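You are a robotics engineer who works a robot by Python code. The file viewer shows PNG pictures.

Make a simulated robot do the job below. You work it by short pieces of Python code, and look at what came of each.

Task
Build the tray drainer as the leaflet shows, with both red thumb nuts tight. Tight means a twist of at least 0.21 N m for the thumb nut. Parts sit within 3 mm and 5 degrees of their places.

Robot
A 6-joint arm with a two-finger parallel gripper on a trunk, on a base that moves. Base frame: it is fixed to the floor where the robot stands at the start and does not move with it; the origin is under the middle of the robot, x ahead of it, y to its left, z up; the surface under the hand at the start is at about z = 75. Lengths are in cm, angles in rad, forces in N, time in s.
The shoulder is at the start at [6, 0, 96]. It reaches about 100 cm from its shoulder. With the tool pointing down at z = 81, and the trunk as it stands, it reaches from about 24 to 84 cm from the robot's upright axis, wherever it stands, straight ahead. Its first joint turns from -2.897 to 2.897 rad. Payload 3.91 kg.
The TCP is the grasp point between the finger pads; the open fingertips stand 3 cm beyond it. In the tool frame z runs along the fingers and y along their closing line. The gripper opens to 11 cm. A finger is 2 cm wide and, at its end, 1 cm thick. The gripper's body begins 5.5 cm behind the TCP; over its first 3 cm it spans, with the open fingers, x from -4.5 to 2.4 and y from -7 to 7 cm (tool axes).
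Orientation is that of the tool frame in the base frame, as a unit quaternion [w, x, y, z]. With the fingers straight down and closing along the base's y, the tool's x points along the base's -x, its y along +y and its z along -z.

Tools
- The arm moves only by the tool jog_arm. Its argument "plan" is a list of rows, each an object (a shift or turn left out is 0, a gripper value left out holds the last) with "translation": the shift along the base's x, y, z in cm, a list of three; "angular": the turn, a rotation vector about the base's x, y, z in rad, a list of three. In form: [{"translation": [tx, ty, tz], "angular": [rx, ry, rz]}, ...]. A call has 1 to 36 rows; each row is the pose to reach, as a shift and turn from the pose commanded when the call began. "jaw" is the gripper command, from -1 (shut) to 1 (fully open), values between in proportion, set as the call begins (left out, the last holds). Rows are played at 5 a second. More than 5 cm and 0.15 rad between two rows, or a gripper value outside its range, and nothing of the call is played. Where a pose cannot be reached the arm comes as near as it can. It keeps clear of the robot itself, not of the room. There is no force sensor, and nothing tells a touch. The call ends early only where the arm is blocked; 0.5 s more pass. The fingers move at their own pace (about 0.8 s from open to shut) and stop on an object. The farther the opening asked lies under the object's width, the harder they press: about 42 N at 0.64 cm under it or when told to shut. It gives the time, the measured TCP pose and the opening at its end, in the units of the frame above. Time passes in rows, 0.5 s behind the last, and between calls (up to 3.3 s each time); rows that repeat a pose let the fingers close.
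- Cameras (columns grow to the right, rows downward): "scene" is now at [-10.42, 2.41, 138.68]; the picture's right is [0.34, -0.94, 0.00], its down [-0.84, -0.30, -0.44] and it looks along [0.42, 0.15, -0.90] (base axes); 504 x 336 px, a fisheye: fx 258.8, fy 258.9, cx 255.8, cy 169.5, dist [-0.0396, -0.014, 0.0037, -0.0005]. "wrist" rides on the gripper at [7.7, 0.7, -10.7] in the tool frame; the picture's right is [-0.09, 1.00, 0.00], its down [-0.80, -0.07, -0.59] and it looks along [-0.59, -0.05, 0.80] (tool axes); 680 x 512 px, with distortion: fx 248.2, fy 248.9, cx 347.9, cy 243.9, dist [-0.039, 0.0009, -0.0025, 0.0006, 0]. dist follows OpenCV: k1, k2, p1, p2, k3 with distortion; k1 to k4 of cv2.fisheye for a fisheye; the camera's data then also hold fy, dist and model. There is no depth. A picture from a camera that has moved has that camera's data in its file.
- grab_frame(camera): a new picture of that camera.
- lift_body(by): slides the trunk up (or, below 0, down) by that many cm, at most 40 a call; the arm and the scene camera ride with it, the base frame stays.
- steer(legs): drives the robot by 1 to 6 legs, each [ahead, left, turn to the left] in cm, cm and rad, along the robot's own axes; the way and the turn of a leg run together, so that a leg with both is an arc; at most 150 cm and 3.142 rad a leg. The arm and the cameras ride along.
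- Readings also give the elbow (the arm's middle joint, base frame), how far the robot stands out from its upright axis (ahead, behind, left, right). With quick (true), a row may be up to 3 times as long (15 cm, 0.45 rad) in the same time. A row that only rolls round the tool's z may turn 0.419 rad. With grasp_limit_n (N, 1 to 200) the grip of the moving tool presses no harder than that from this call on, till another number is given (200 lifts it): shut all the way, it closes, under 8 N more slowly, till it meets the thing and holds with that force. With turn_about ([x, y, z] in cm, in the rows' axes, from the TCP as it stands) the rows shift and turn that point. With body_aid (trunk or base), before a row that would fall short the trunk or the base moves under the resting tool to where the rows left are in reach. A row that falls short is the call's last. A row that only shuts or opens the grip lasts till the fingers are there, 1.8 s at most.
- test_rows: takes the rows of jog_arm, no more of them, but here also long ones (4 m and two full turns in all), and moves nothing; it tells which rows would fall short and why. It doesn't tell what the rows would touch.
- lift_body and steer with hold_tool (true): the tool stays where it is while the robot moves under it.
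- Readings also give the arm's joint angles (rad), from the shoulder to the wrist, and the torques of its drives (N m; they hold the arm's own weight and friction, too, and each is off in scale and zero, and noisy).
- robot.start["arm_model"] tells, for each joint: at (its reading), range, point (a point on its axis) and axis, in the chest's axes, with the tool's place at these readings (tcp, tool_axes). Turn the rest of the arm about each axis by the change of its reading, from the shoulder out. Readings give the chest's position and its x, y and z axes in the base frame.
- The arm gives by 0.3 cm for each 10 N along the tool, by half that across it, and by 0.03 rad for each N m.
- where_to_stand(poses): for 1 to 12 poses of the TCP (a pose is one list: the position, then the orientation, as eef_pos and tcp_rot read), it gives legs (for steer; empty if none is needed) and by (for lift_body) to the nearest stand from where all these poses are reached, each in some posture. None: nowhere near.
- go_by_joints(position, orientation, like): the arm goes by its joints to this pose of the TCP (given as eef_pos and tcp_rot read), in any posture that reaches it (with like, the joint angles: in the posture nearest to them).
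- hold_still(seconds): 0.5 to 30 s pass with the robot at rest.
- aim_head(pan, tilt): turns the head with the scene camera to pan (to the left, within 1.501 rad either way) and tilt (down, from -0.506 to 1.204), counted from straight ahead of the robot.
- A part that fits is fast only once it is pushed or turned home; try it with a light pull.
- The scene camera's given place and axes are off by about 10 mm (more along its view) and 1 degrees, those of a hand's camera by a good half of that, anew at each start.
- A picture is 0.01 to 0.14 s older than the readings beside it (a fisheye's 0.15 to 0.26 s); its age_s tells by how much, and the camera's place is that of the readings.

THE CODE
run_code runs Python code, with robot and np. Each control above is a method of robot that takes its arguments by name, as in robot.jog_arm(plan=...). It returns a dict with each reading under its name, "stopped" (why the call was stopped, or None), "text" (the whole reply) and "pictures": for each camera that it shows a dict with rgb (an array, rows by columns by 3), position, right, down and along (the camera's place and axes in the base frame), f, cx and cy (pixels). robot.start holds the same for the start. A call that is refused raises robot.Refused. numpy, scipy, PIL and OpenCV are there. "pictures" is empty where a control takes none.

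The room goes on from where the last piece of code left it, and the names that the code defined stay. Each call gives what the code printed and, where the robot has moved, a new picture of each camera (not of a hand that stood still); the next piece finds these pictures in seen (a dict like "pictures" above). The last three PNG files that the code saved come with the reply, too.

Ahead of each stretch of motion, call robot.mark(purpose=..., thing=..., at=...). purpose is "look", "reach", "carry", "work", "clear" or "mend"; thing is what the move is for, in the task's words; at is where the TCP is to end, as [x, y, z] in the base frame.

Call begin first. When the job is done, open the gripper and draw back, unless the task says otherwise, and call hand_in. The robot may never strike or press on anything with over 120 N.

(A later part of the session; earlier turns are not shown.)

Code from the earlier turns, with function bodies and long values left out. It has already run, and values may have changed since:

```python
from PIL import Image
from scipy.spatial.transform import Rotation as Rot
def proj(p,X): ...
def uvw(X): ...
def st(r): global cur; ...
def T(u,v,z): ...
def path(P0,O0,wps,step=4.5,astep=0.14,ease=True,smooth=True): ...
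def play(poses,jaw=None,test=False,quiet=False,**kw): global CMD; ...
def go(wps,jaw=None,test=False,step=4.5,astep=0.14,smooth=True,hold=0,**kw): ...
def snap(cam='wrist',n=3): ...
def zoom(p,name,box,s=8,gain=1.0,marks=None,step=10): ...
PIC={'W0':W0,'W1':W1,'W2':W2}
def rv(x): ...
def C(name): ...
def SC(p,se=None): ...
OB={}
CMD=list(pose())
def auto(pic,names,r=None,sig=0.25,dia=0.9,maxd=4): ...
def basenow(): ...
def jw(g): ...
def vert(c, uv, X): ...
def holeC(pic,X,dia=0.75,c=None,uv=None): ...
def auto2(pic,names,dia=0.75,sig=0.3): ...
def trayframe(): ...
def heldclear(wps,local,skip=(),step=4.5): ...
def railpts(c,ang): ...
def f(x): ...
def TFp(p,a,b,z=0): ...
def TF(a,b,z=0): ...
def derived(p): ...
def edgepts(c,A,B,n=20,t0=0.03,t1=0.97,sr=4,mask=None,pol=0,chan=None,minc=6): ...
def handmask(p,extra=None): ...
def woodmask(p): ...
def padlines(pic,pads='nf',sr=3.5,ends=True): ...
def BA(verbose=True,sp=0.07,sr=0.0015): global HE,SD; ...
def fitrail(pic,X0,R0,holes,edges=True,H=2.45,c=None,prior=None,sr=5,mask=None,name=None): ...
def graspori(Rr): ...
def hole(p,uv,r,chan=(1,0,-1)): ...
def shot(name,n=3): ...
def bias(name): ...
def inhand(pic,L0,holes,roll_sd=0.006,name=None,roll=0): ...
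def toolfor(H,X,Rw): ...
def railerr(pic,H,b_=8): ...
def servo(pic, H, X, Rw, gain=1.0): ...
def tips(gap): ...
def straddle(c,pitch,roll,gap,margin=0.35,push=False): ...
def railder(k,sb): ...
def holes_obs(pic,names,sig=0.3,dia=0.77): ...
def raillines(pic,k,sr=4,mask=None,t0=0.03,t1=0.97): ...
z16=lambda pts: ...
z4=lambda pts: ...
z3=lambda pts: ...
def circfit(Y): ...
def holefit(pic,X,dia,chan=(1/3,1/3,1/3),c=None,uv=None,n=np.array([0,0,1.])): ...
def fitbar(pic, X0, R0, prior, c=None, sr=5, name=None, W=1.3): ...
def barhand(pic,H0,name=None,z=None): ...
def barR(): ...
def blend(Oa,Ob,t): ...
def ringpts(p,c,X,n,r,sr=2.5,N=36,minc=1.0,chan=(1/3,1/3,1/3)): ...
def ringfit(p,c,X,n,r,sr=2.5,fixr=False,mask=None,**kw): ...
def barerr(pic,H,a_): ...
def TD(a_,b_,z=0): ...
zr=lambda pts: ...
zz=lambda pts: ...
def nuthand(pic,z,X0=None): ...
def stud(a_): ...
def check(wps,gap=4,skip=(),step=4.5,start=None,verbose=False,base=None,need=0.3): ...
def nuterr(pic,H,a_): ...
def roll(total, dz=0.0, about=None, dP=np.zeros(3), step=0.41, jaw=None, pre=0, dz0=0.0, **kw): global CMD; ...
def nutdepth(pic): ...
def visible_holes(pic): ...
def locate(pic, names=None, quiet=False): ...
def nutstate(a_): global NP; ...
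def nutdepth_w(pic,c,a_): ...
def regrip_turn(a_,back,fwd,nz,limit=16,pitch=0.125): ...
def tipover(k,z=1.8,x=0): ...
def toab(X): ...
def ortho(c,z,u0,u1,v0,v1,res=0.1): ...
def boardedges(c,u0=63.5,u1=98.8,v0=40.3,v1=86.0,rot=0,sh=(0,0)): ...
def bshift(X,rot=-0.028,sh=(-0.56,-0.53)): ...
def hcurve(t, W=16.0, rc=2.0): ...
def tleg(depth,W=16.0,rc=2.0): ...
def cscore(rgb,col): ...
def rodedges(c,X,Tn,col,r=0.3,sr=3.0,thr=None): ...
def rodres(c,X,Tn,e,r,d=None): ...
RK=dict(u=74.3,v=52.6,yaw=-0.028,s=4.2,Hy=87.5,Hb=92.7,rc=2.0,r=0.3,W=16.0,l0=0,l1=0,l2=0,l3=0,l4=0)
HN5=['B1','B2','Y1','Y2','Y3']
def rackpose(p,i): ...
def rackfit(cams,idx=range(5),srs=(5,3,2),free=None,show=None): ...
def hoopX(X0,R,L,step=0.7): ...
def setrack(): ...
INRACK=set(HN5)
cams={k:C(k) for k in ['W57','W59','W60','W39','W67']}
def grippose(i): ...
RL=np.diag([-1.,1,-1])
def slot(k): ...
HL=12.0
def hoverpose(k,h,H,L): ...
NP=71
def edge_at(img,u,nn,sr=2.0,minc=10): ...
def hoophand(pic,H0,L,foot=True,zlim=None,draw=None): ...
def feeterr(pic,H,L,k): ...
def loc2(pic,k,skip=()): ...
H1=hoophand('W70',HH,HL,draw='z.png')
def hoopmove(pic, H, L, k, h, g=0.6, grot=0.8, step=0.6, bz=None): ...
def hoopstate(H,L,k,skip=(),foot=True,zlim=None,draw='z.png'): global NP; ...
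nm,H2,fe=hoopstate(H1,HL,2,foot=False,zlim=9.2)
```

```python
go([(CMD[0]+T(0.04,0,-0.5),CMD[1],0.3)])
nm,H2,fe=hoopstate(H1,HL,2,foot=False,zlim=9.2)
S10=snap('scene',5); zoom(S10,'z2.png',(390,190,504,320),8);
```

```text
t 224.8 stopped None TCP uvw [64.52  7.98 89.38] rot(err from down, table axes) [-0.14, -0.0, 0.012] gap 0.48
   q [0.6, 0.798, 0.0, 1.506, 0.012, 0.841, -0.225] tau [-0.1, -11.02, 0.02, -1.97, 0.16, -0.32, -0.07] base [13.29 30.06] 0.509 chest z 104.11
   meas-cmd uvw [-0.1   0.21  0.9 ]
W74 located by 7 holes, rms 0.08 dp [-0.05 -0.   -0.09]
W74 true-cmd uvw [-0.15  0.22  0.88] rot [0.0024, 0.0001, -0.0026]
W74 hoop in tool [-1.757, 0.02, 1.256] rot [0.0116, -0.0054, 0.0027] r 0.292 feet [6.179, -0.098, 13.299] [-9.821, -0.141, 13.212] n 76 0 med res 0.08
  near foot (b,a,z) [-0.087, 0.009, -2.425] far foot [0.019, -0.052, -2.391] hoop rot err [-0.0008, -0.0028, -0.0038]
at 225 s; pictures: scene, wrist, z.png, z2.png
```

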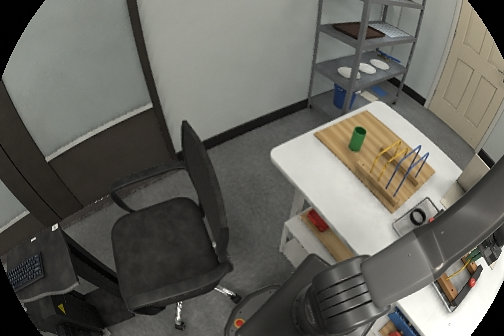

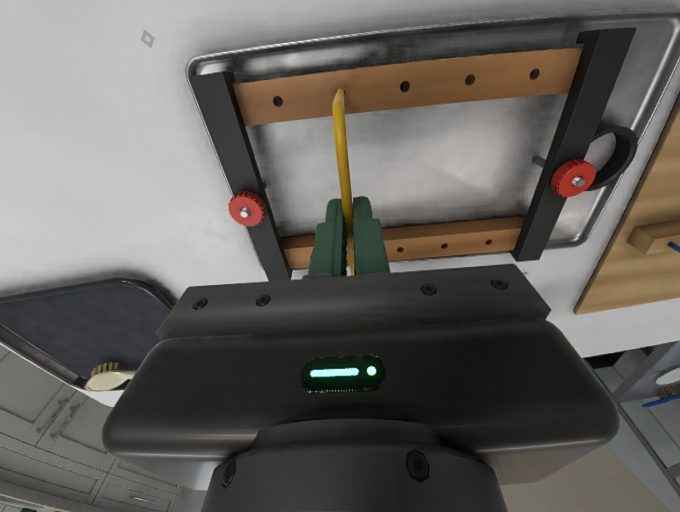

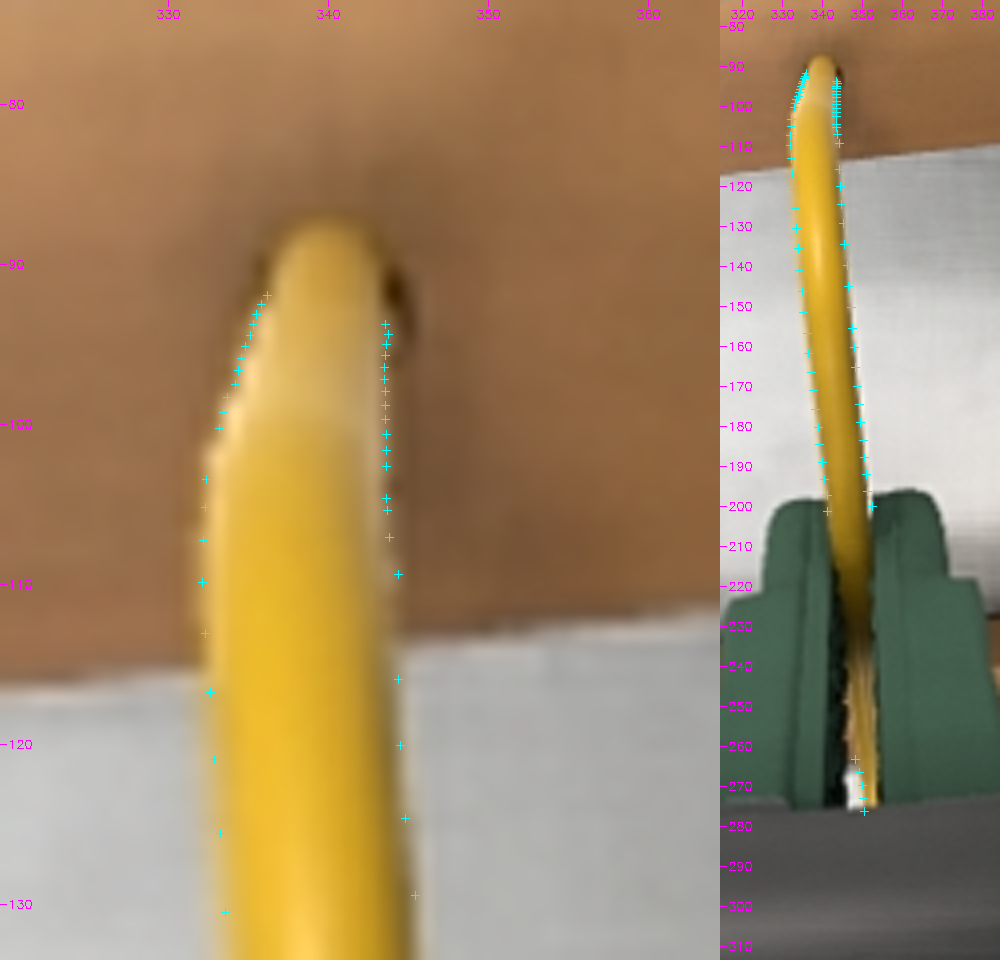

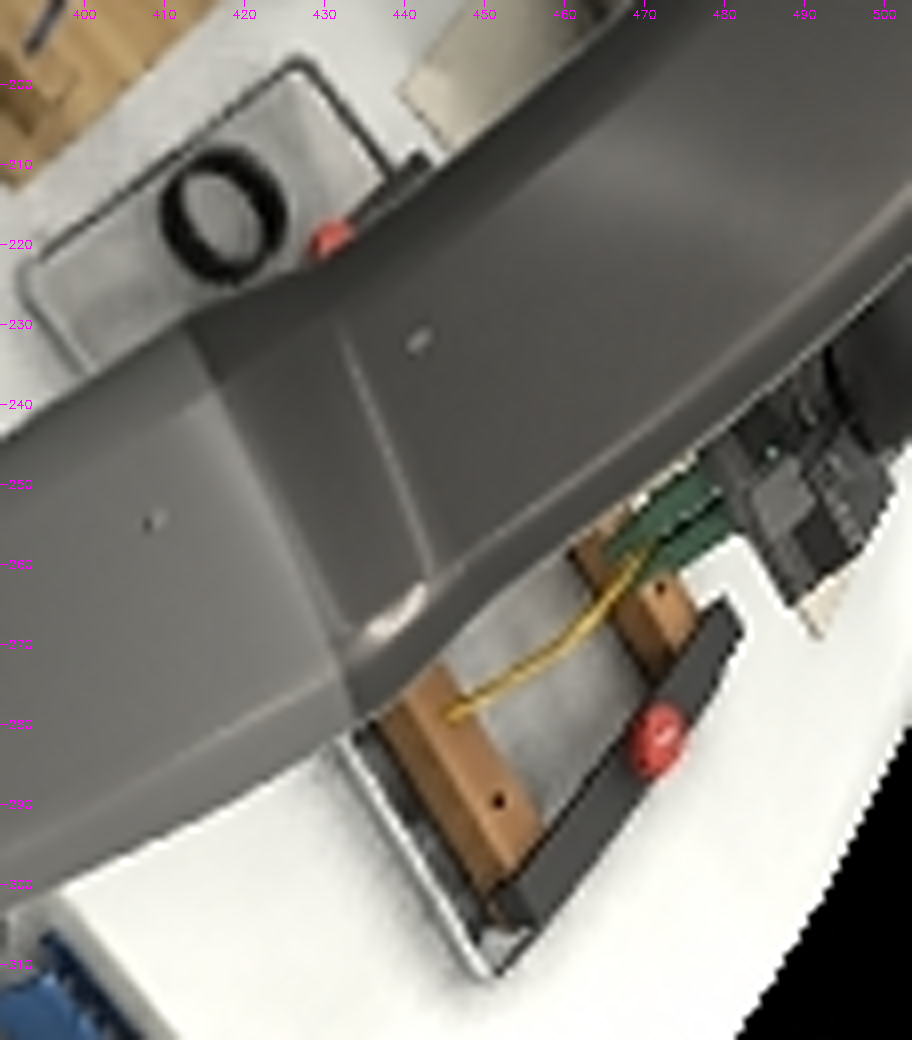

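```python
def placed(name,k,L):
    X,R,_=slot(k); OB[name]=(hoopX(X+[0,0,L-2.42],R,L-2.4),0.3)
def release(thing,gap=2.2,over=0.6):
    robot.mark(purpose='clear',thing=thing,at=[float(x) for x in CMD[0]+[0,0,over]])
    play([(CMD[0]+[0,0,over],CMD[1])]*3,jaw=jw(gap)); assert cur['finger_gap']>gap-0.5
BR=T(-0.08,0.08,0.05)
placed('P2',2,12.0)
Pg,Og=grippose(3); Pc=Pg-BR; g0=uvw(Pc)[0]; O0=CMD[1]; Ps=CMD[0]+[0,0,0.65]; n0=uvw(Ps)[0]
wps=[(Ps+[0,0,4.6],O0,3.0),(T(66.3,18,97.8),blend(O0,Og,0.25)),(T(69.5,37,99.8),blend(O0,Og,0.6)),(T(71.5,49,99.6),blend(O0,Og,0.85)),(Pc+T(-0.05,-0.2,5.2),Og,3.5),(Pc,Og,2.2)]
check(wps,gap=2.2,skip=('P2','Y2'),start=[Ps,O0],need=0.8)
for P,O in path(Ps,O0,wps)[-9:]: print(uvw(P)[0].round(2),end=' ')
release('first yellow hoop',over=0.65)
robot.mark(purpose='reach',thing='second yellow hoop',at=[float(x) for x in Pg])
go(wps)
nm='W%d'%NP; NP+=1; shot(nm); c=C(nm); b,_=bias(nm); print('err uvw',uvw(c['P']-Pg))
zoom(PIC[nm],'z.png',(230,60,450,290),4,gain=1.2,marks=np.vstack([proj(c,OB[k][0]) for k in INRACK]));
```

```text
19 rows; ik err 0.00 min elbow 1.19 q end [-0.3   0.94  0.    1.21 -0.    0.99  0.59] worst (0.9, 'Y1', 'fing') at [72.81 56.81 90.05]
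[70.35 42.11 99.77] [71.03 46.19 99.69] [71.6  49.62 99.54] [72.15 52.97 98.23] [72.6  55.71 96.03] [72.77 56.65 93.96] [72.79 56.76 92.04] [72.81 56.81 90.05] [72.81 56.82 89.14] t 225.5 stopped None TCP uvw [64.59  8.05 89.18] rot(err from down, table axes) [-0.14, 0.002, 0.011] gap 2.16
   q [0.602, 0.796, 0.0, 1.508, 0.014, 0.843, -0.225] tau [-0.99, -20.01, 0.05, -4.81, -0.43, -0.01, -0.07] base [13.29 30.06] 0.509 chest z 104.14
   meas-cmd uvw [-0.03  0.27  0.05]
t 230.3 stopped None TCP uvw [72.81 56.81 89.19] rot(err from down, table axes) [-0.039, 0.001, 0.004] gap 2.16
   q [-0.305, 0.93, 0.0, 1.223, 0.003, 0.986, 0.588] tau [-0.6, -23.57, 0.06, -5.6, -0.49, 0.01, -0.07] base [13.29 30.06] 0.509 chest z 104.06
   meas-cmd uvw [ 0.01 -0.01  0.05]
W75 true-cmd uvw [-0.    0.04  0.12] rot [0.0039, 0.0013, 0.0018]
err uvw [[ 0.08 -0.04  0.07]]
at 230 s; pictures: scene, wrist, z.png
```

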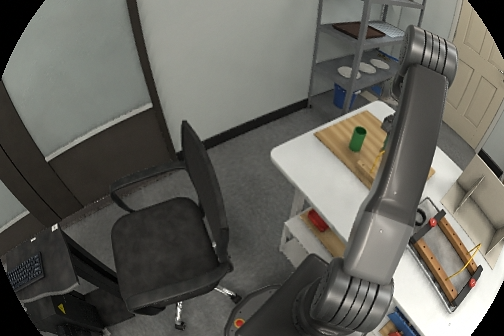

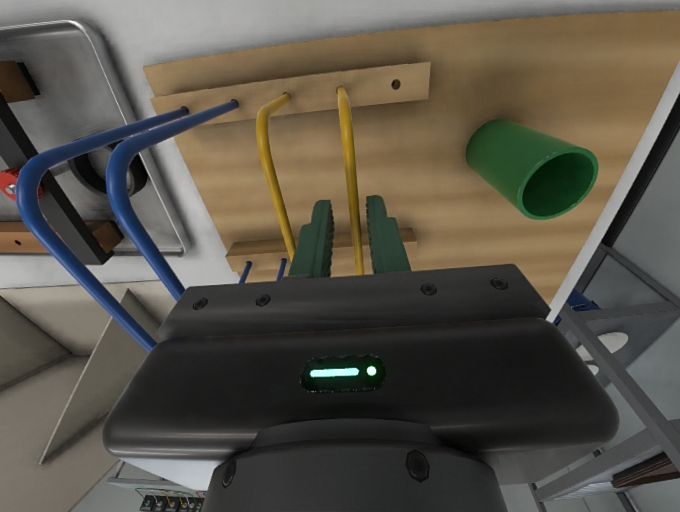

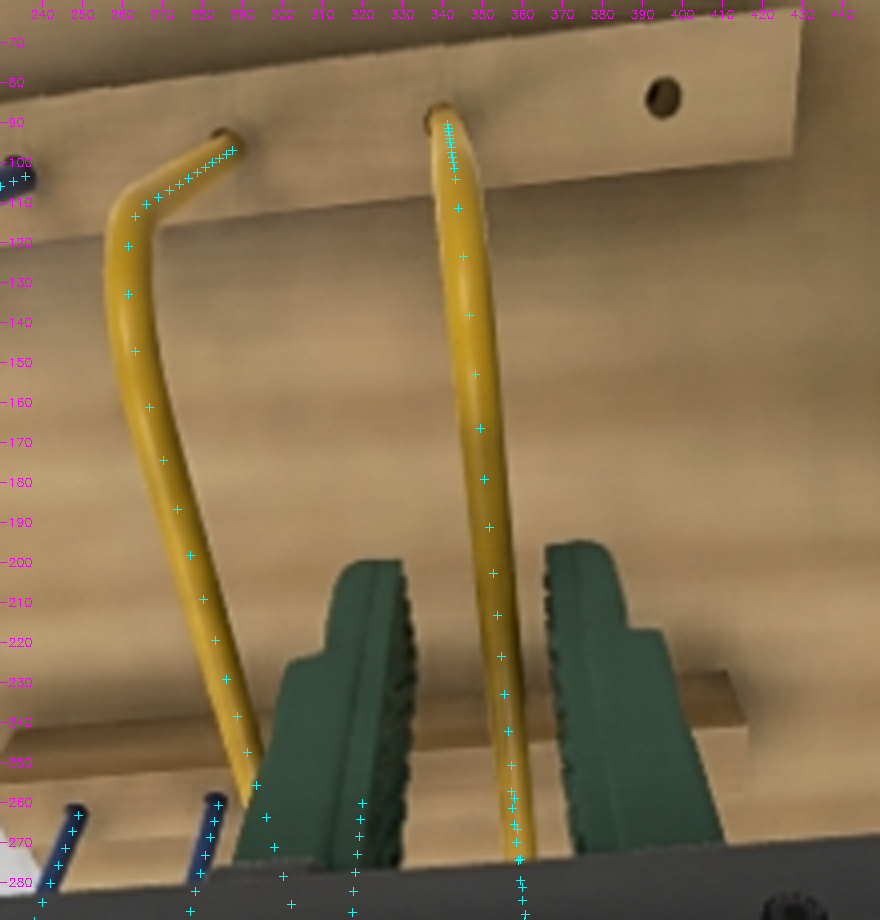

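```python
BT=T(0.0,0.2,0.08)
def takehoop(i,L):
    global NP
    play([tuple(CMD)]*3,jaw=-1); nm='W%d'%NP; NP+=1; shot(nm); c=C(nm); X0,R=rackpose(dict(RK,**{'l%d'%i:0.0}),i)
    x=(X0-c['P'])@c['O']; x[1]=0.02; H=hoophand(nm,(x,rv(np.array([0.005,0,0]))@RL),L,foot=False,zlim=L-3.0,draw='z2.png')
    INRACK.discard(HN5[i]); OB.pop(HN5[i],None); return H
def hoverfor(k,h,H,L):
    P,O=hoverpose(k,h,H,L); return P-BT,rv(-T(0.0025,0.002,-0.001))@O
H1=takehoop(3,12.0)
assert 0.35<cur['finger_gap']<0.65
Ph,Oh=hoverfor(3,0.65,H1,12.0); n0=uvw(CMD[0])[0]; h0=uvw(Ph)[0]; O0=CMD[1]; print(h0)
wps=[(CMD[0]+[0,0,4.2],O0,1.6),(T(n0[0]-0.1,n0[1],101),O0,4),(T(n0[0]-0.6,54,107.3),blend(O0,Oh,0.1)),(T(70.7,45.5,109),blend(O0,Oh,0.3)),(T(68.3,32,106.5),blend(O0,Oh,0.6)),(T(h0[0]+0.5,h0[1]+4.0,98.5),blend(O0,Oh,0.95)),(Ph+[0,0,1.5],Oh,3),(Ph,Oh,1.5)]
check(wps,gap=0.6,need=1.0); heldclear(wps,hoopX(H1[0],H1[1],12.0),skip=('rack',))
```

```text
t 231.5 stopped None TCP uvw [72.84 56.8  89.21] rot(err from down, table axes) [-0.039, 0.001, 0.004] gap 0.48
   q [-0.305, 0.93, 0.0, 1.222, 0.003, 0.988, 0.588] tau [-0.28, -22.93, -0.23, -5.71, -0.5, 0.0, -0.08] base [13.29 30.06] 0.509 chest z 104.06
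   meas-cmd uvw [ 0.04 -0.02  0.07]
W76 hoop in tool [-1.663, 0.014, 1.39] rot [0.0102, -0.0023, 0.0021] r 0.294 feet [6.309, -0.091, 13.408] [-9.691, -0.125, 13.371] n 75 0 med res 0.11
[65.31 12.74 92.47]
20 rows; ik err 0.00 min elbow 1.11 q end [ 0.5   0.72  0.    1.53  0.01  0.89 -0.13] worst (1.7, 'Y1', 'fing') at [72.81 56.82 89.44]
held: [(3.5, 'Y1'), (3.6, 'Y1'), (3.5, 'Y1'), (3.5, 'Y1'), (3.5, 'Y1'), (4.4, 'Y1'), (4.6, 'B2'), (2.6, 'B2'), (2.9, 'B1'), (5.0, 'B1'), (8.6, 'B1'), (12.3, 'B1'), (12.3, 'bar2'), (10.6, 'bar2'), (9.5, 'rail2'), (7.4, 'rail2'), (5.3, 'rail2'), (3.2, 'rail2'), (1.9, 'rail2'), (1.6, 'rail2')]
at 232 s; pictures: scene, wrist, z2.png
```

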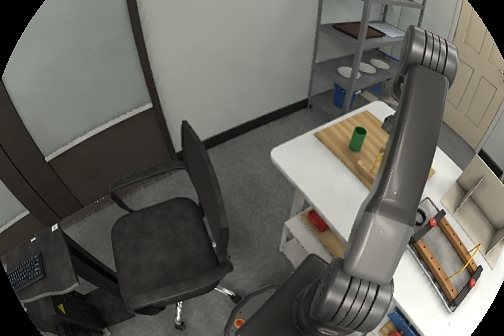

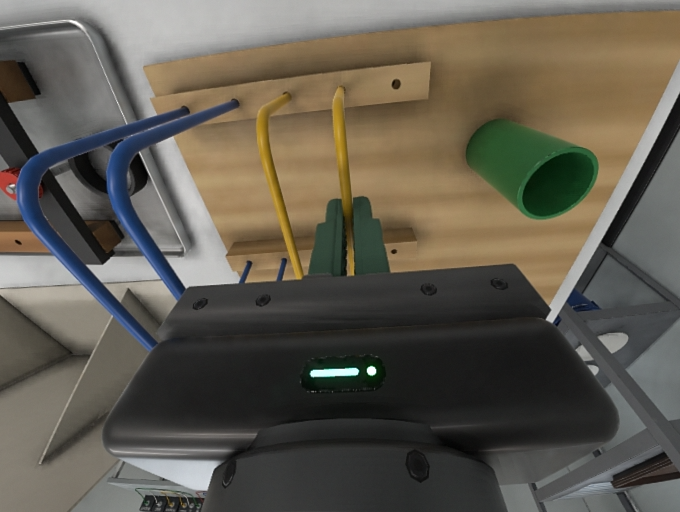

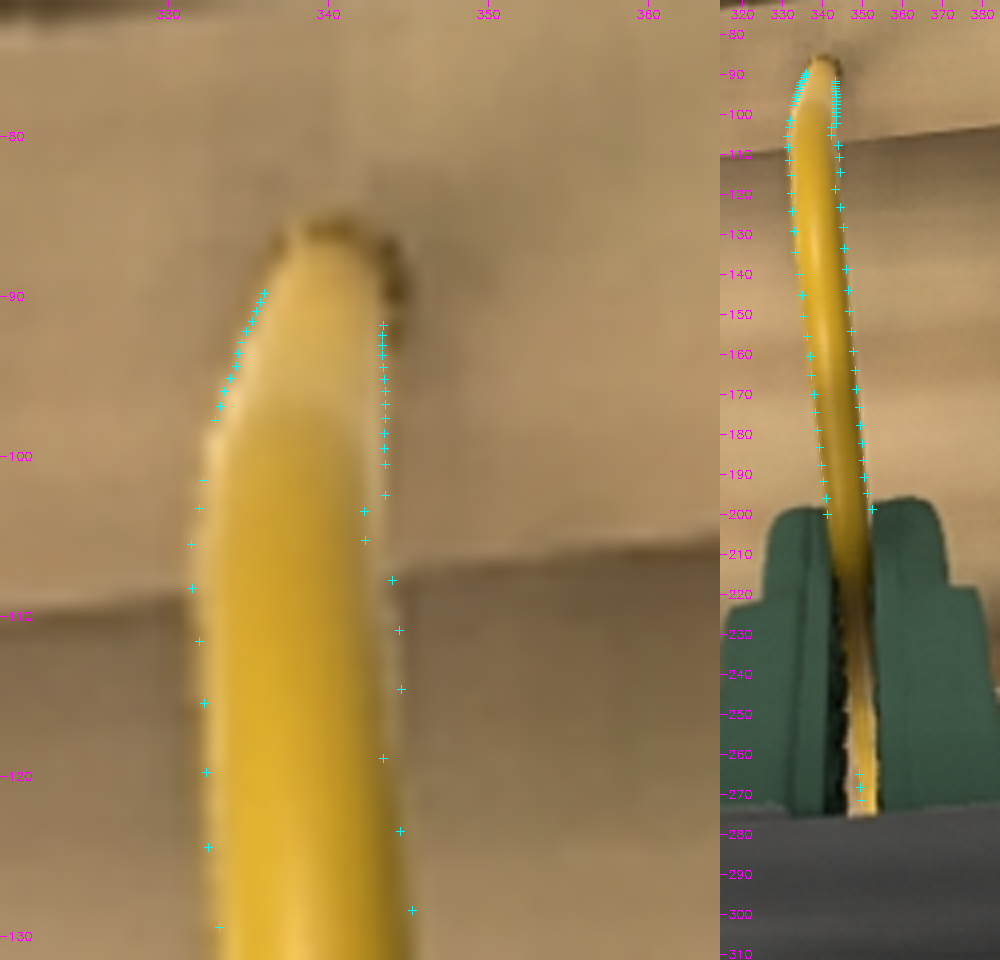

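```python
robot.mark(purpose='carry',thing='second yellow hoop',at=[float(x) for x in Ph-[0,0,3.1]])
go(wps)
nm,H1,fe=hoopstate(H1,12.0,3,skip=(2,))
S11=snap('scene',5); sc=SC(S11); c=C(nm)
Image.fromarray(np.hstack([zoom(S11,None,(410,230,490,300),10),zoom(S11,None,(410,230,490,300),10,marks=proj(sc,hoopX(c['P']+c['O']@H1[0],c['O']@H1[1],12.0,2)))])).save('z2.png')
```

```text
t 236.6 stopped None TCP uvw [65.18 12.92 92.7 ] rot(err from down, table axes) [-0.126, 0.0, 0.01] gap 0.48
   q [0.501, 0.712, 0.0, 1.539, 0.01, 0.888, -0.133] tau [-0.98, -18.6, 0.16, -5.66, -0.53, 0.16, -0.07] base [13.29 30.06] 0.509 chest z 104.02
   meas-cmd uvw [-0.13  0.18  0.23]
W77 located by 6 holes, rms 0.08 dp [ 0.05 -0.02 -0.04]
W77 true-cmd uvw [-0.08  0.16  0.23] rot [0.0007, 0.0012, 0.0052]
W77 hoop in tool [-1.649, 0.018, 1.393] rot [0.0074, -0.0087, 0.0023] r 0.295 feet [6.246, -0.053, 13.463] [-9.754, -0.089, 13.323] n 92 11 med res 0.08
  near foot (b,a,z) [-0.049, -0.072, 0.743] far foot [0.056, 0.024, 0.852] hoop rot err [0.0012, -0.0075, 0.006]
at 237 s; pictures: scene, wrist, z.png, z2.png
```

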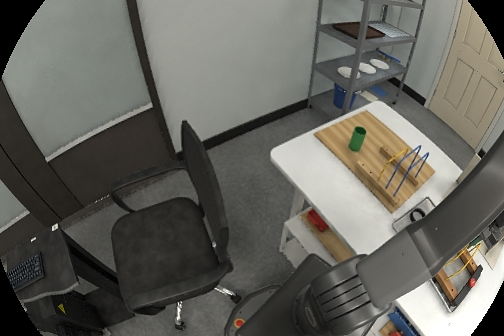

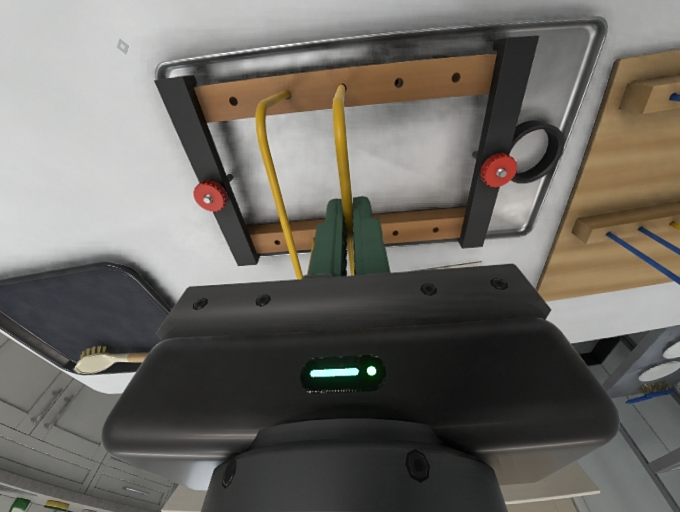

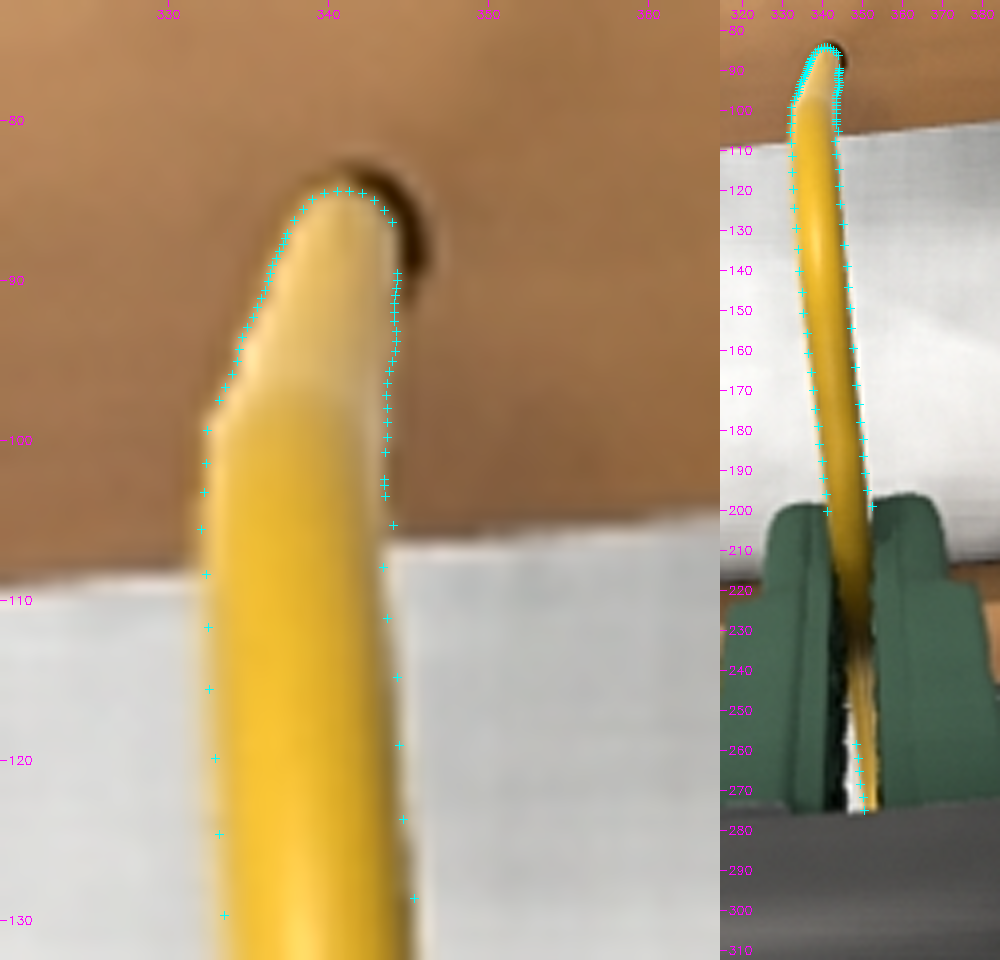

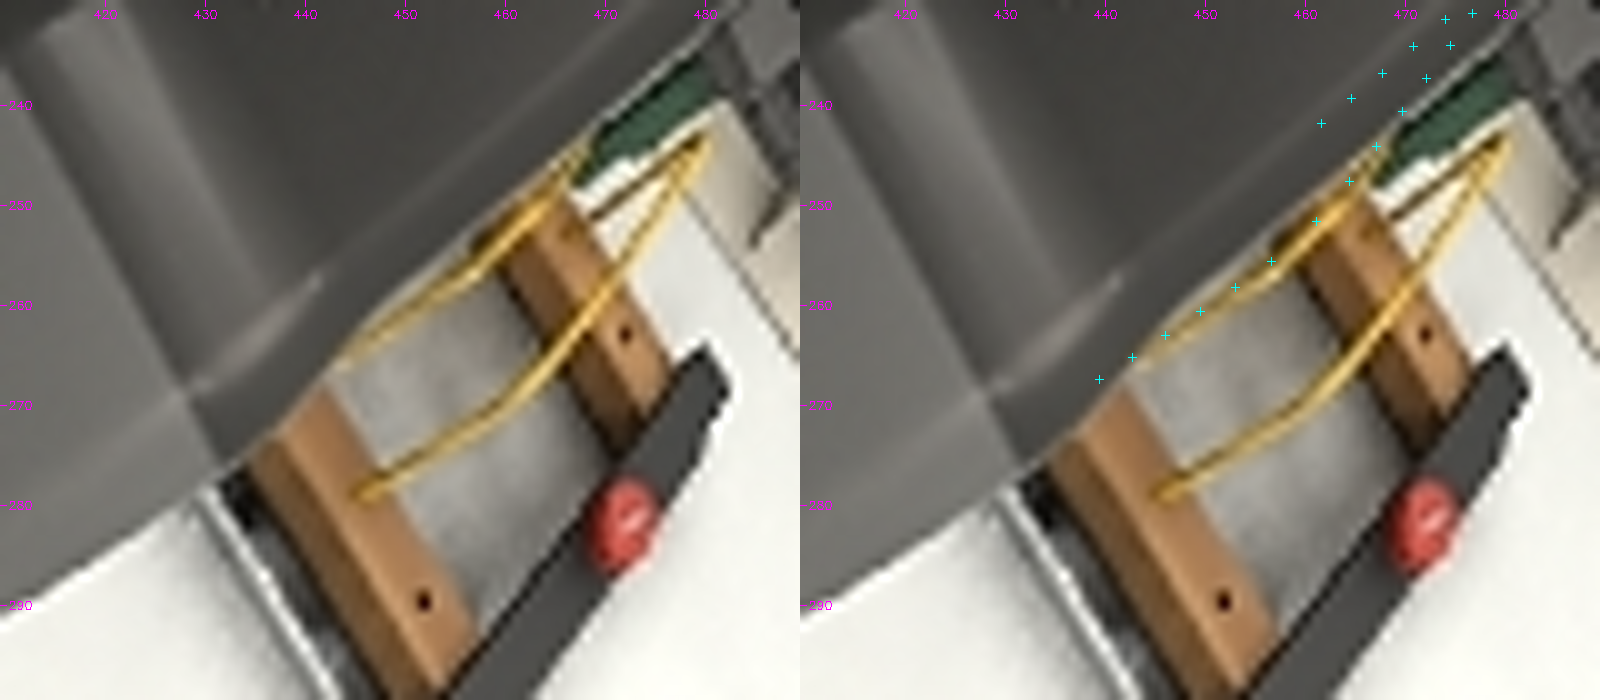

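```python
def insert(nm,H,L,k,skip,thing):
    hoopmove(nm,H,L,k,-0.6,g=0.6,grot=0.5,step=0.45)
    nm,H2,fe=hoopstate(H,L,k,skip=skip,foot=False,zlim=L-1)
    slip=np.linalg.norm((H2[0]+H2[1]@[-8,0,-L])-(H[0]+H[1]@[-8,0,-L]))
    if fe[:,2].max()>-0.35 or slip>0.2 or np.abs(fe[:,:2]).max()>0.2: print('NOT IN',slip); return nm,H2,fe
    robot.mark(purpose='work',thing=thing,at=[float(x) for x in CMD[0]-[0,0,1.8]])
    hoopmove(nm,H,L,k,-2.95,g=0.5,grot=0.3,step=0.7)
    return hoopstate(H,L,k,skip=skip,foot=False,zlim=L-2.8)
nm,H2,fe=insert(nm,H1,12.0,3,(2,),'second yellow hoop')
zoom(PIC['W75'],'z2.png',(380,70,410,100),25,gain=1.8);
```

```text
t 237.9 stopped None TCP uvw [65.29 12.82 91.22] rot(err from down, table axes) [-0.134, 0.002, 0.009] gap 0.48
   q [0.503, 0.74, 0.0, 1.546, 0.01, 0.857, -0.127] tau [-0.96, -18.99, -0.1, -5.22, -0.47, 0.25, -0.02] base [13.29 30.06] 0.509 chest z 104.02
   meas-cmd uvw [-0.07  0.06  0.14]
W78 located by 6 holes, rms 0.06 dp [ 0.02  0.04 -0.04]
W78 true-cmd uvw [-0.1   0.1   0.12] rot [0.0016, -0.0002, 0.0015]
W78 hoop in tool [-1.636, 0.016, 1.392] rot [0.0045, -0.0033, 0.0026] r 0.293 feet [6.325, -0.017, 13.418] [-9.675, -0.058, 13.365] n 88 0 med res 0.07
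  near foot (b,a,z) [-0.126, -0.022, -0.692] far foot [-0.02, -0.037, -0.711] hoop rot err [0.0045, 0.0005, -0.001]
t 239.1 stopped None TCP uvw [65.2  12.95 89.44] rot(err from down, table axes) [-0.136, -0.0, 0.012] gap 0.48
   q [0.503, 0.775, 0.0, 1.552, 0.016, 0.819, -0.131] tau [-1.91, -13.08, -0.28, -1.4, -0.04, 0.17, -0.03] base [13.29 30.06] 0.509 chest z 104.02
   meas-cmd uvw [-0.19  0.15  0.61]
W79 located by 6 holes, rms 0.21 dp [-0.01 -0.01 -0.02]
W79 true-cmd uvw [-0.12  0.15  0.58] rot [0.0041, -0.0034, 0.0019]
W79 hoop in tool [-1.655, 0.017, 1.391] rot [0.0101, -0.0069, 0.0026] r 0.295 feet [6.263, -0.084, 13.445] [-9.737, -0.126, 13.335] n 77 0 med res 0.10
  near foot (b,a,z) [-0.051, 0.02, -2.519] far foot [0.055, 0.013, -2.459] hoop rot err [0.0013, -0.0044, -0.0004]
at 239 s; pictures: scene, wrist, z.png, z2.png
```

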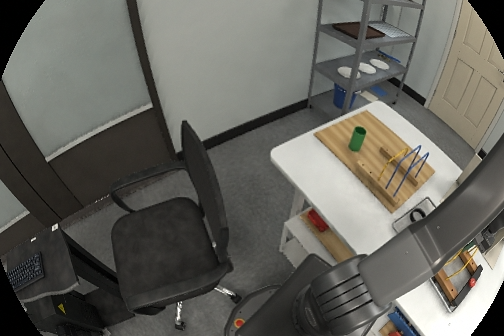

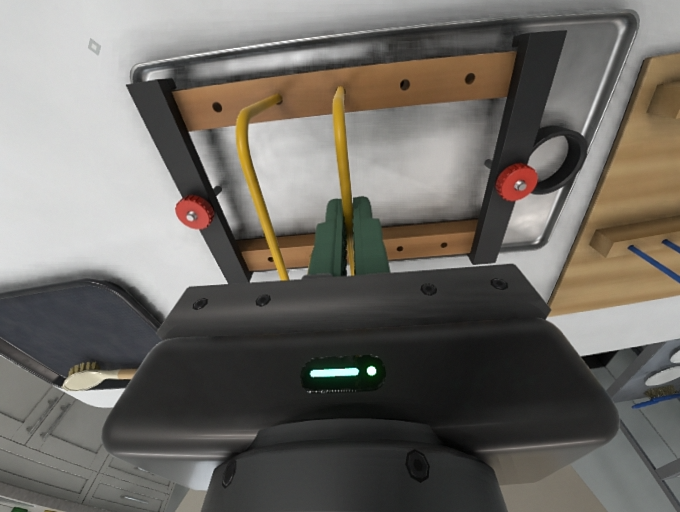

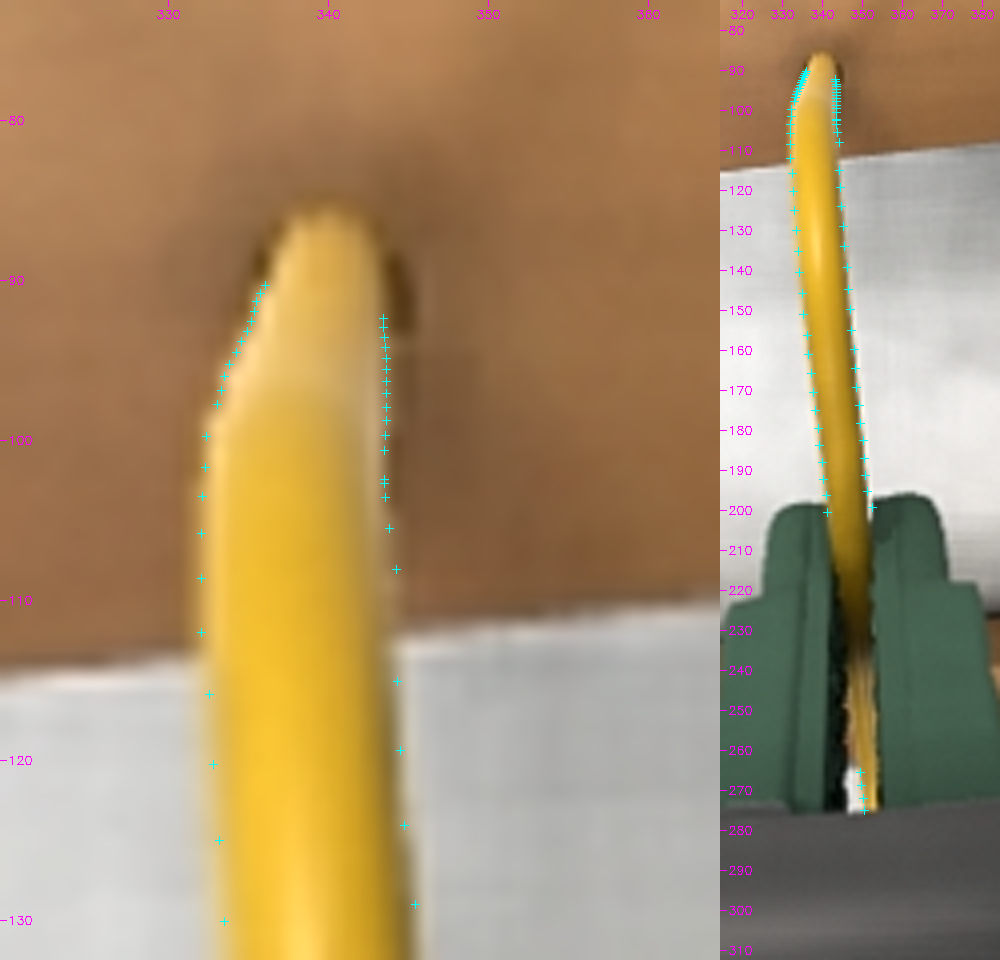

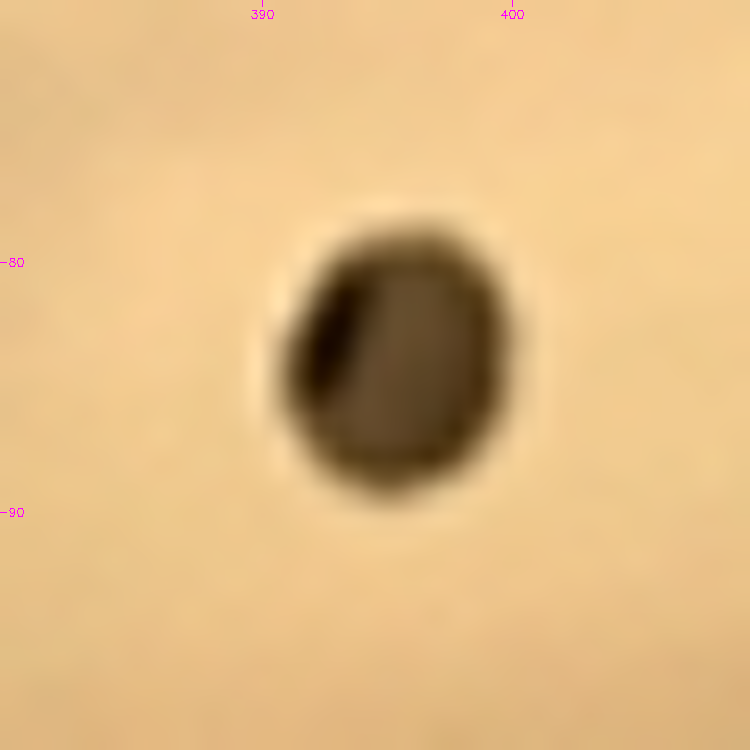

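```python
placed('P3',3,12.0); BR=T(-0.04,0.06,0.08)
Pg,Og=grippose(2); Pc=Pg-BR; g0=uvw(Pc)[0]; O0=CMD[1]; Ps=CMD[0]+[0,0,0.45]; n0=uvw(Ps)[0]
wps=[(Ps+[0,0,4.6],O0,3.0),(T(67,22,97.8),blend(O0,Og,0.25)),(T(70,38,100),blend(O0,Og,0.6)),(T(71.8,48.5,100.3),blend(O0,Og,0.85)),(Pc+T(-0.05,0.15,8.4),Og,2.8),(Pc+T(0,0.15,4),Og,2.5),(Pc,Og,2.2)]
check(wps,gap=2.0,skip=('P3','Y1'),start=[Ps,O0],need=0.7)
for P,O in path(Ps,O0,wps)[-9:]: print(uvw(P)[0].round(2),end=' ')
release('second yellow hoop',gap=2.0,over=0.45)
robot.mark(purpose='reach',thing='third yellow hoop',at=[float(x) for x in Pg])
go(wps)
nm='W%d'%NP; NP+=1; shot(nm); c=C(nm); b,_=bias(nm); print('err uvw',uvw(c['P']-Pg))
zoom(PIC[nm],'z.png',(150,60,450,290),4,gain=1.2,marks=np.vstack([proj(c,OB[k][0]) for k in INRACK]));
```

```text
18 rows; ik err 0.00 min elbow 1.23 q end [-0.24  0.91  0.    1.28 -0.    0.95  0.53] worst (0.9, 'B2', 'fing') at [72.6  52.69 89.94]
[ 70.93  43.36 100.2 ] [ 71.59  47.3  100.29] [72.1  50.21 99.93] [72.49 52.46 98.32] [72.56 52.79 96.42] [72.59 52.79 94.05] [72.6  52.77 91.91] [72.6  52.69 89.94] [72.6  52.64 89.11] t 239.8 stopped None TCP uvw [65.13 12.84 89.39] rot(err from down, table axes) [-0.136, 0.003, 0.005] gap 1.96
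   q [0.497, 0.771, 0.0, 1.559, 0.003, 0.817, -0.119] tau [0.12, -18.99, -0.17, -5.28, -0.38, 0.11, -0.11] base [13.29 30.06] 0.509 chest z 104.15
   meas-cmd uvw [-0.26  0.05  0.11]
t 244.6 stopped None TCP uvw [72.42 52.85 89.22] rot(err from down, table axes) [-0.039, 0.002, 0.002] gap 1.96
   q [-0.246, 0.897, 0.0, 1.292, 0.003, 0.953, 0.532] tau [-0.11, -22.63, 0.12, -5.9, -0.45, 0.12, -0.09] base [13.29 30.06] 0.509 chest z 104.11
   meas-cmd uvw [-0.18  0.21  0.11]
W80 true-cmd uvw [-0.08  0.19  0.16] rot [0.002, 0.0017, 0.0008]
err uvw [[-0.04  0.13  0.08]]
at 245 s; pictures: scene, wrist, z.png
```

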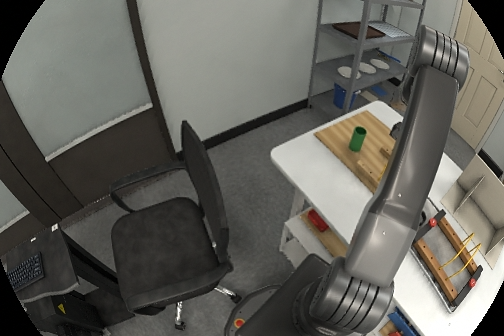

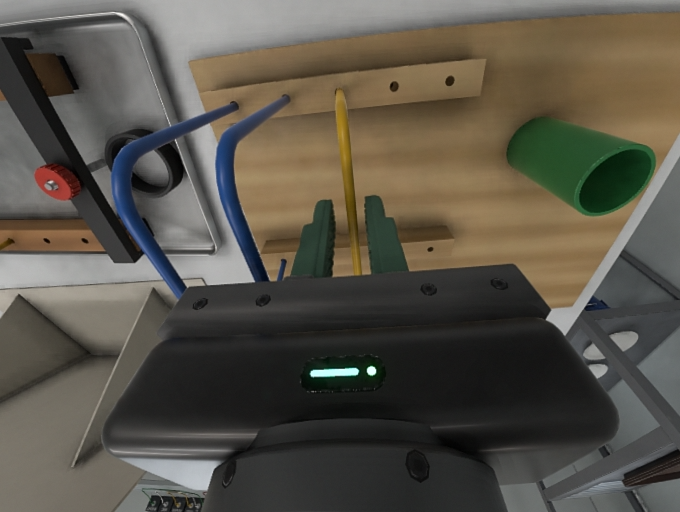

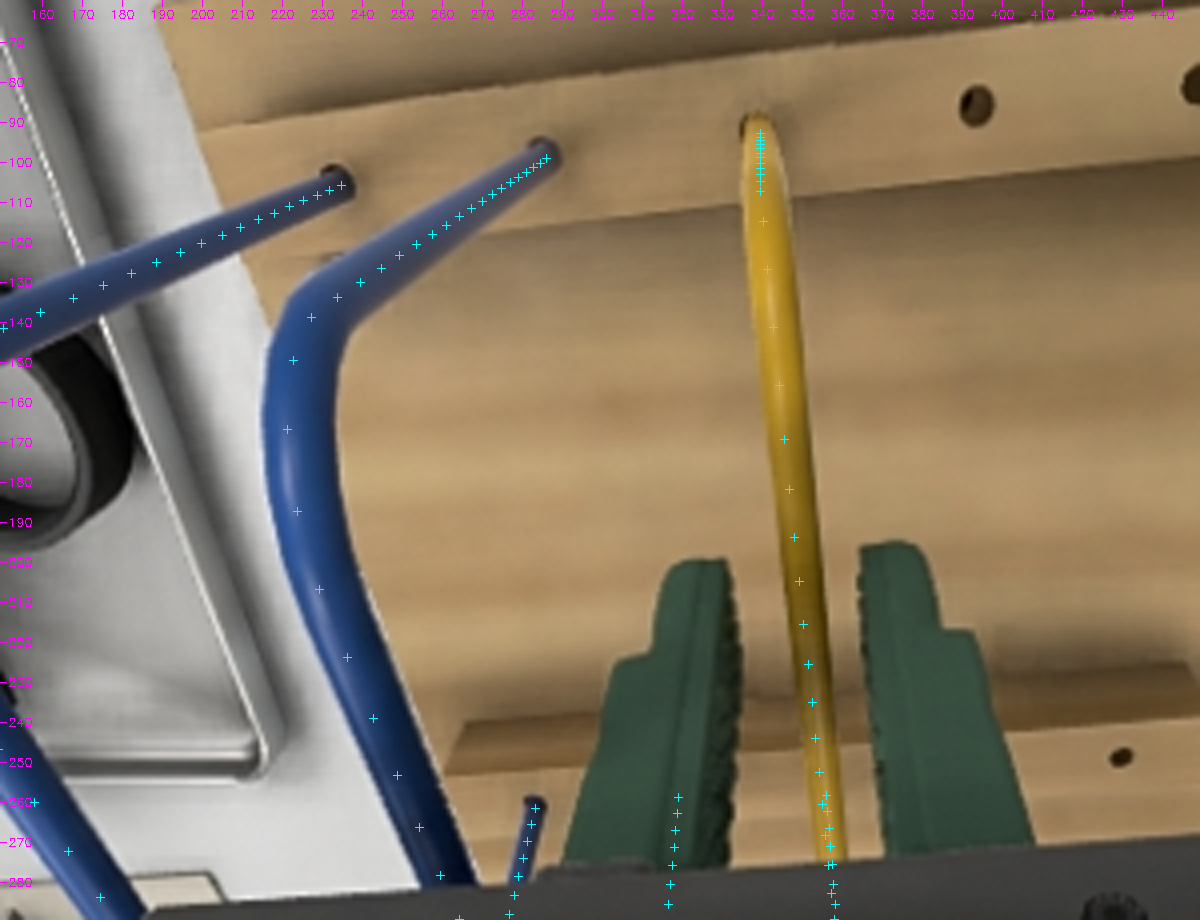

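```python
cams[nm]=c
H1=takehoop(2,12.0)
assert 0.35<cur['finger_gap']<0.65
BT=T(-0.06,0.16,0.14)
Ph,Oh=hoverfor(4,0.65,H1,12.0); n0=uvw(CMD[0])[0]; h0=uvw(Ph)[0]; O0=CMD[1]; print(h0)
wps=[(CMD[0]+[0,0,4.2],O0,1.6),(T(n0[0]-0.1,n0[1]+0.2,104.5),O0,4),(T(n0[0]-0.5,51.3,108.6),blend(O0,Oh,0.1),3.5),(T(70.9,44.5,109.3),blend(O0,Oh,0.3)),(T(68.5,32,106),blend(O0,Oh,0.6)),(T(h0[0]+0.5,h0[1]+3.0,98.5),blend(O0,Oh,0.95)),(Ph+[0,0,1.5],Oh,3),(Ph,Oh,1.5)]
check(wps,gap=0.6,need=1.0); heldclear(wps,hoopX(H1[0],H1[1],12.0),skip=('rack',),step=4.5)
```

```text
t 245.7 stopped None TCP uvw [72.45 52.81 89.26] rot(err from down, table axes) [-0.039, 0.004, 0.001] gap 0.5
   q [-0.246, 0.897, 0.0, 1.29, 0.003, 0.955, 0.531] tau [-0.35, -22.07, -0.1, -5.56, -0.41, 0.04, -0.08] base [13.29 30.06] 0.509 chest z 104.11
   meas-cmd uvw [-0.15  0.17  0.15]
W81 hoop in tool [-1.753, 0.016, 1.413] rot [0.0115, -0.0015, 0.0016] r 0.292 feet [6.229, -0.109, 13.425] [-9.771, -0.135, 13.4] n 75 0 med res 0.09
[65.96 17.74 92.43]
19 rows; ik err 0.00 min elbow 1.13 q end [ 0.4   0.71  0.    1.56  0.01  0.87 -0.03] worst (1.6, 'B2', 'fing') at [72.6  52.64 89.49]
held: [(3.6, 'B2'), (3.5, 'B2'), (3.5, 'B2'), (3.5, 'B2'), (3.5, 'B2'), (3.5, 'B2'), (3.4, 'B2'), (3.0, 'B2'), (3.2, 'B1'), (5.1, 'B1'), (8.4, 'B1'), (12.0, 'B1'), (11.5, 'bar2'), (9.2, 'bar2'), (7.8, 'bar2'), (5.5, 'rail2'), (3.2, 'rail2'), (1.8, 'rail2'), (1.5, 'rail2')]
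at 246 s; pictures: scene, wrist, z2.png
```

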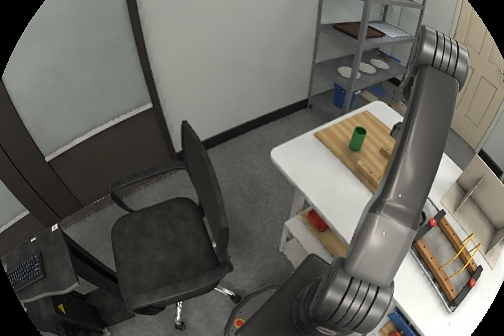

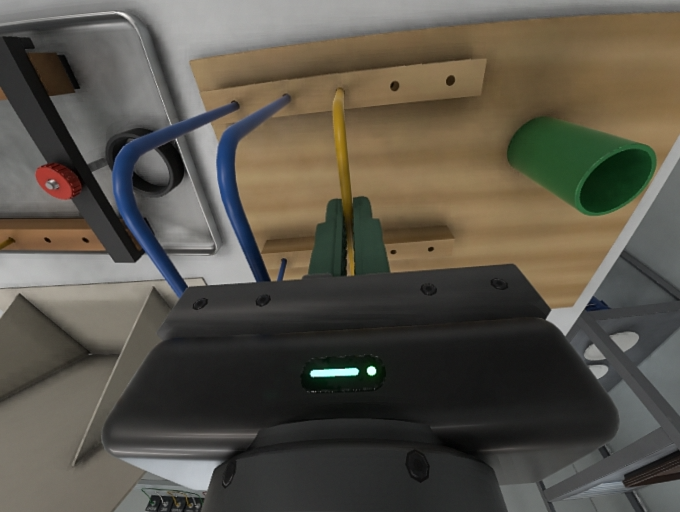

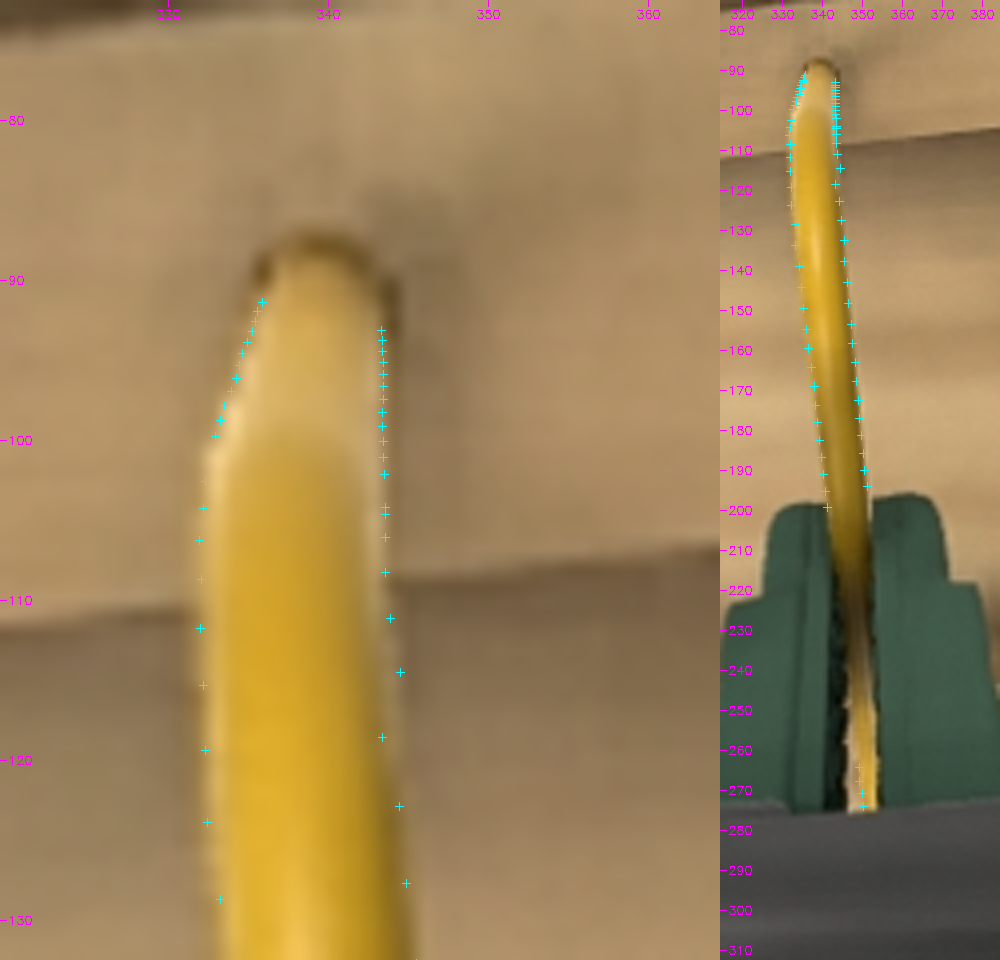

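```python
robot.mark(purpose='carry',thing='third yellow hoop',at=[float(x) for x in Ph-[0,0,3.1]])
go(wps)
nm,H1,fe=hoopstate(H1,12.0,4,skip=(2,3))
```

```text
t 250.3 stopped None TCP uvw [65.63 18.05 92.35] rot(err from down, table axes) [-0.13, 0.0, 0.008] gap 0.5
   q [0.394, 0.698, 0.0, 1.58, 0.01, 0.866, -0.024] tau [-0.59, -18.92, 0.24, -5.6, -0.47, 0.1, -0.08] base [13.29 30.06] 0.509 chest z 104.07
   meas-cmd uvw [-0.33  0.31 -0.08]
W82 located by 3 holes, rms 0.06 dp [-0.    0.01  0.02]
W82 true-cmd uvw [-0.26  0.34  0.  ] rot [-0.0007, 0.0039, 0.0043]
W82 hoop in tool [-1.783, 0.023, 1.417] rot [0.0184, -0.0091, 0.0017] r 0.296 feet [6.108, -0.184, 13.488] [-9.892, -0.211, 13.342] n 89 11 med res 0.11
  near foot (b,a,z) [-0.175, -0.005, 0.461] far foot [-0.069, 0.079, 0.547] hoop rot err [-0.0102, -0.0061, 0.0052]
at 250 s; pictures: scene, wrist, z.png
```

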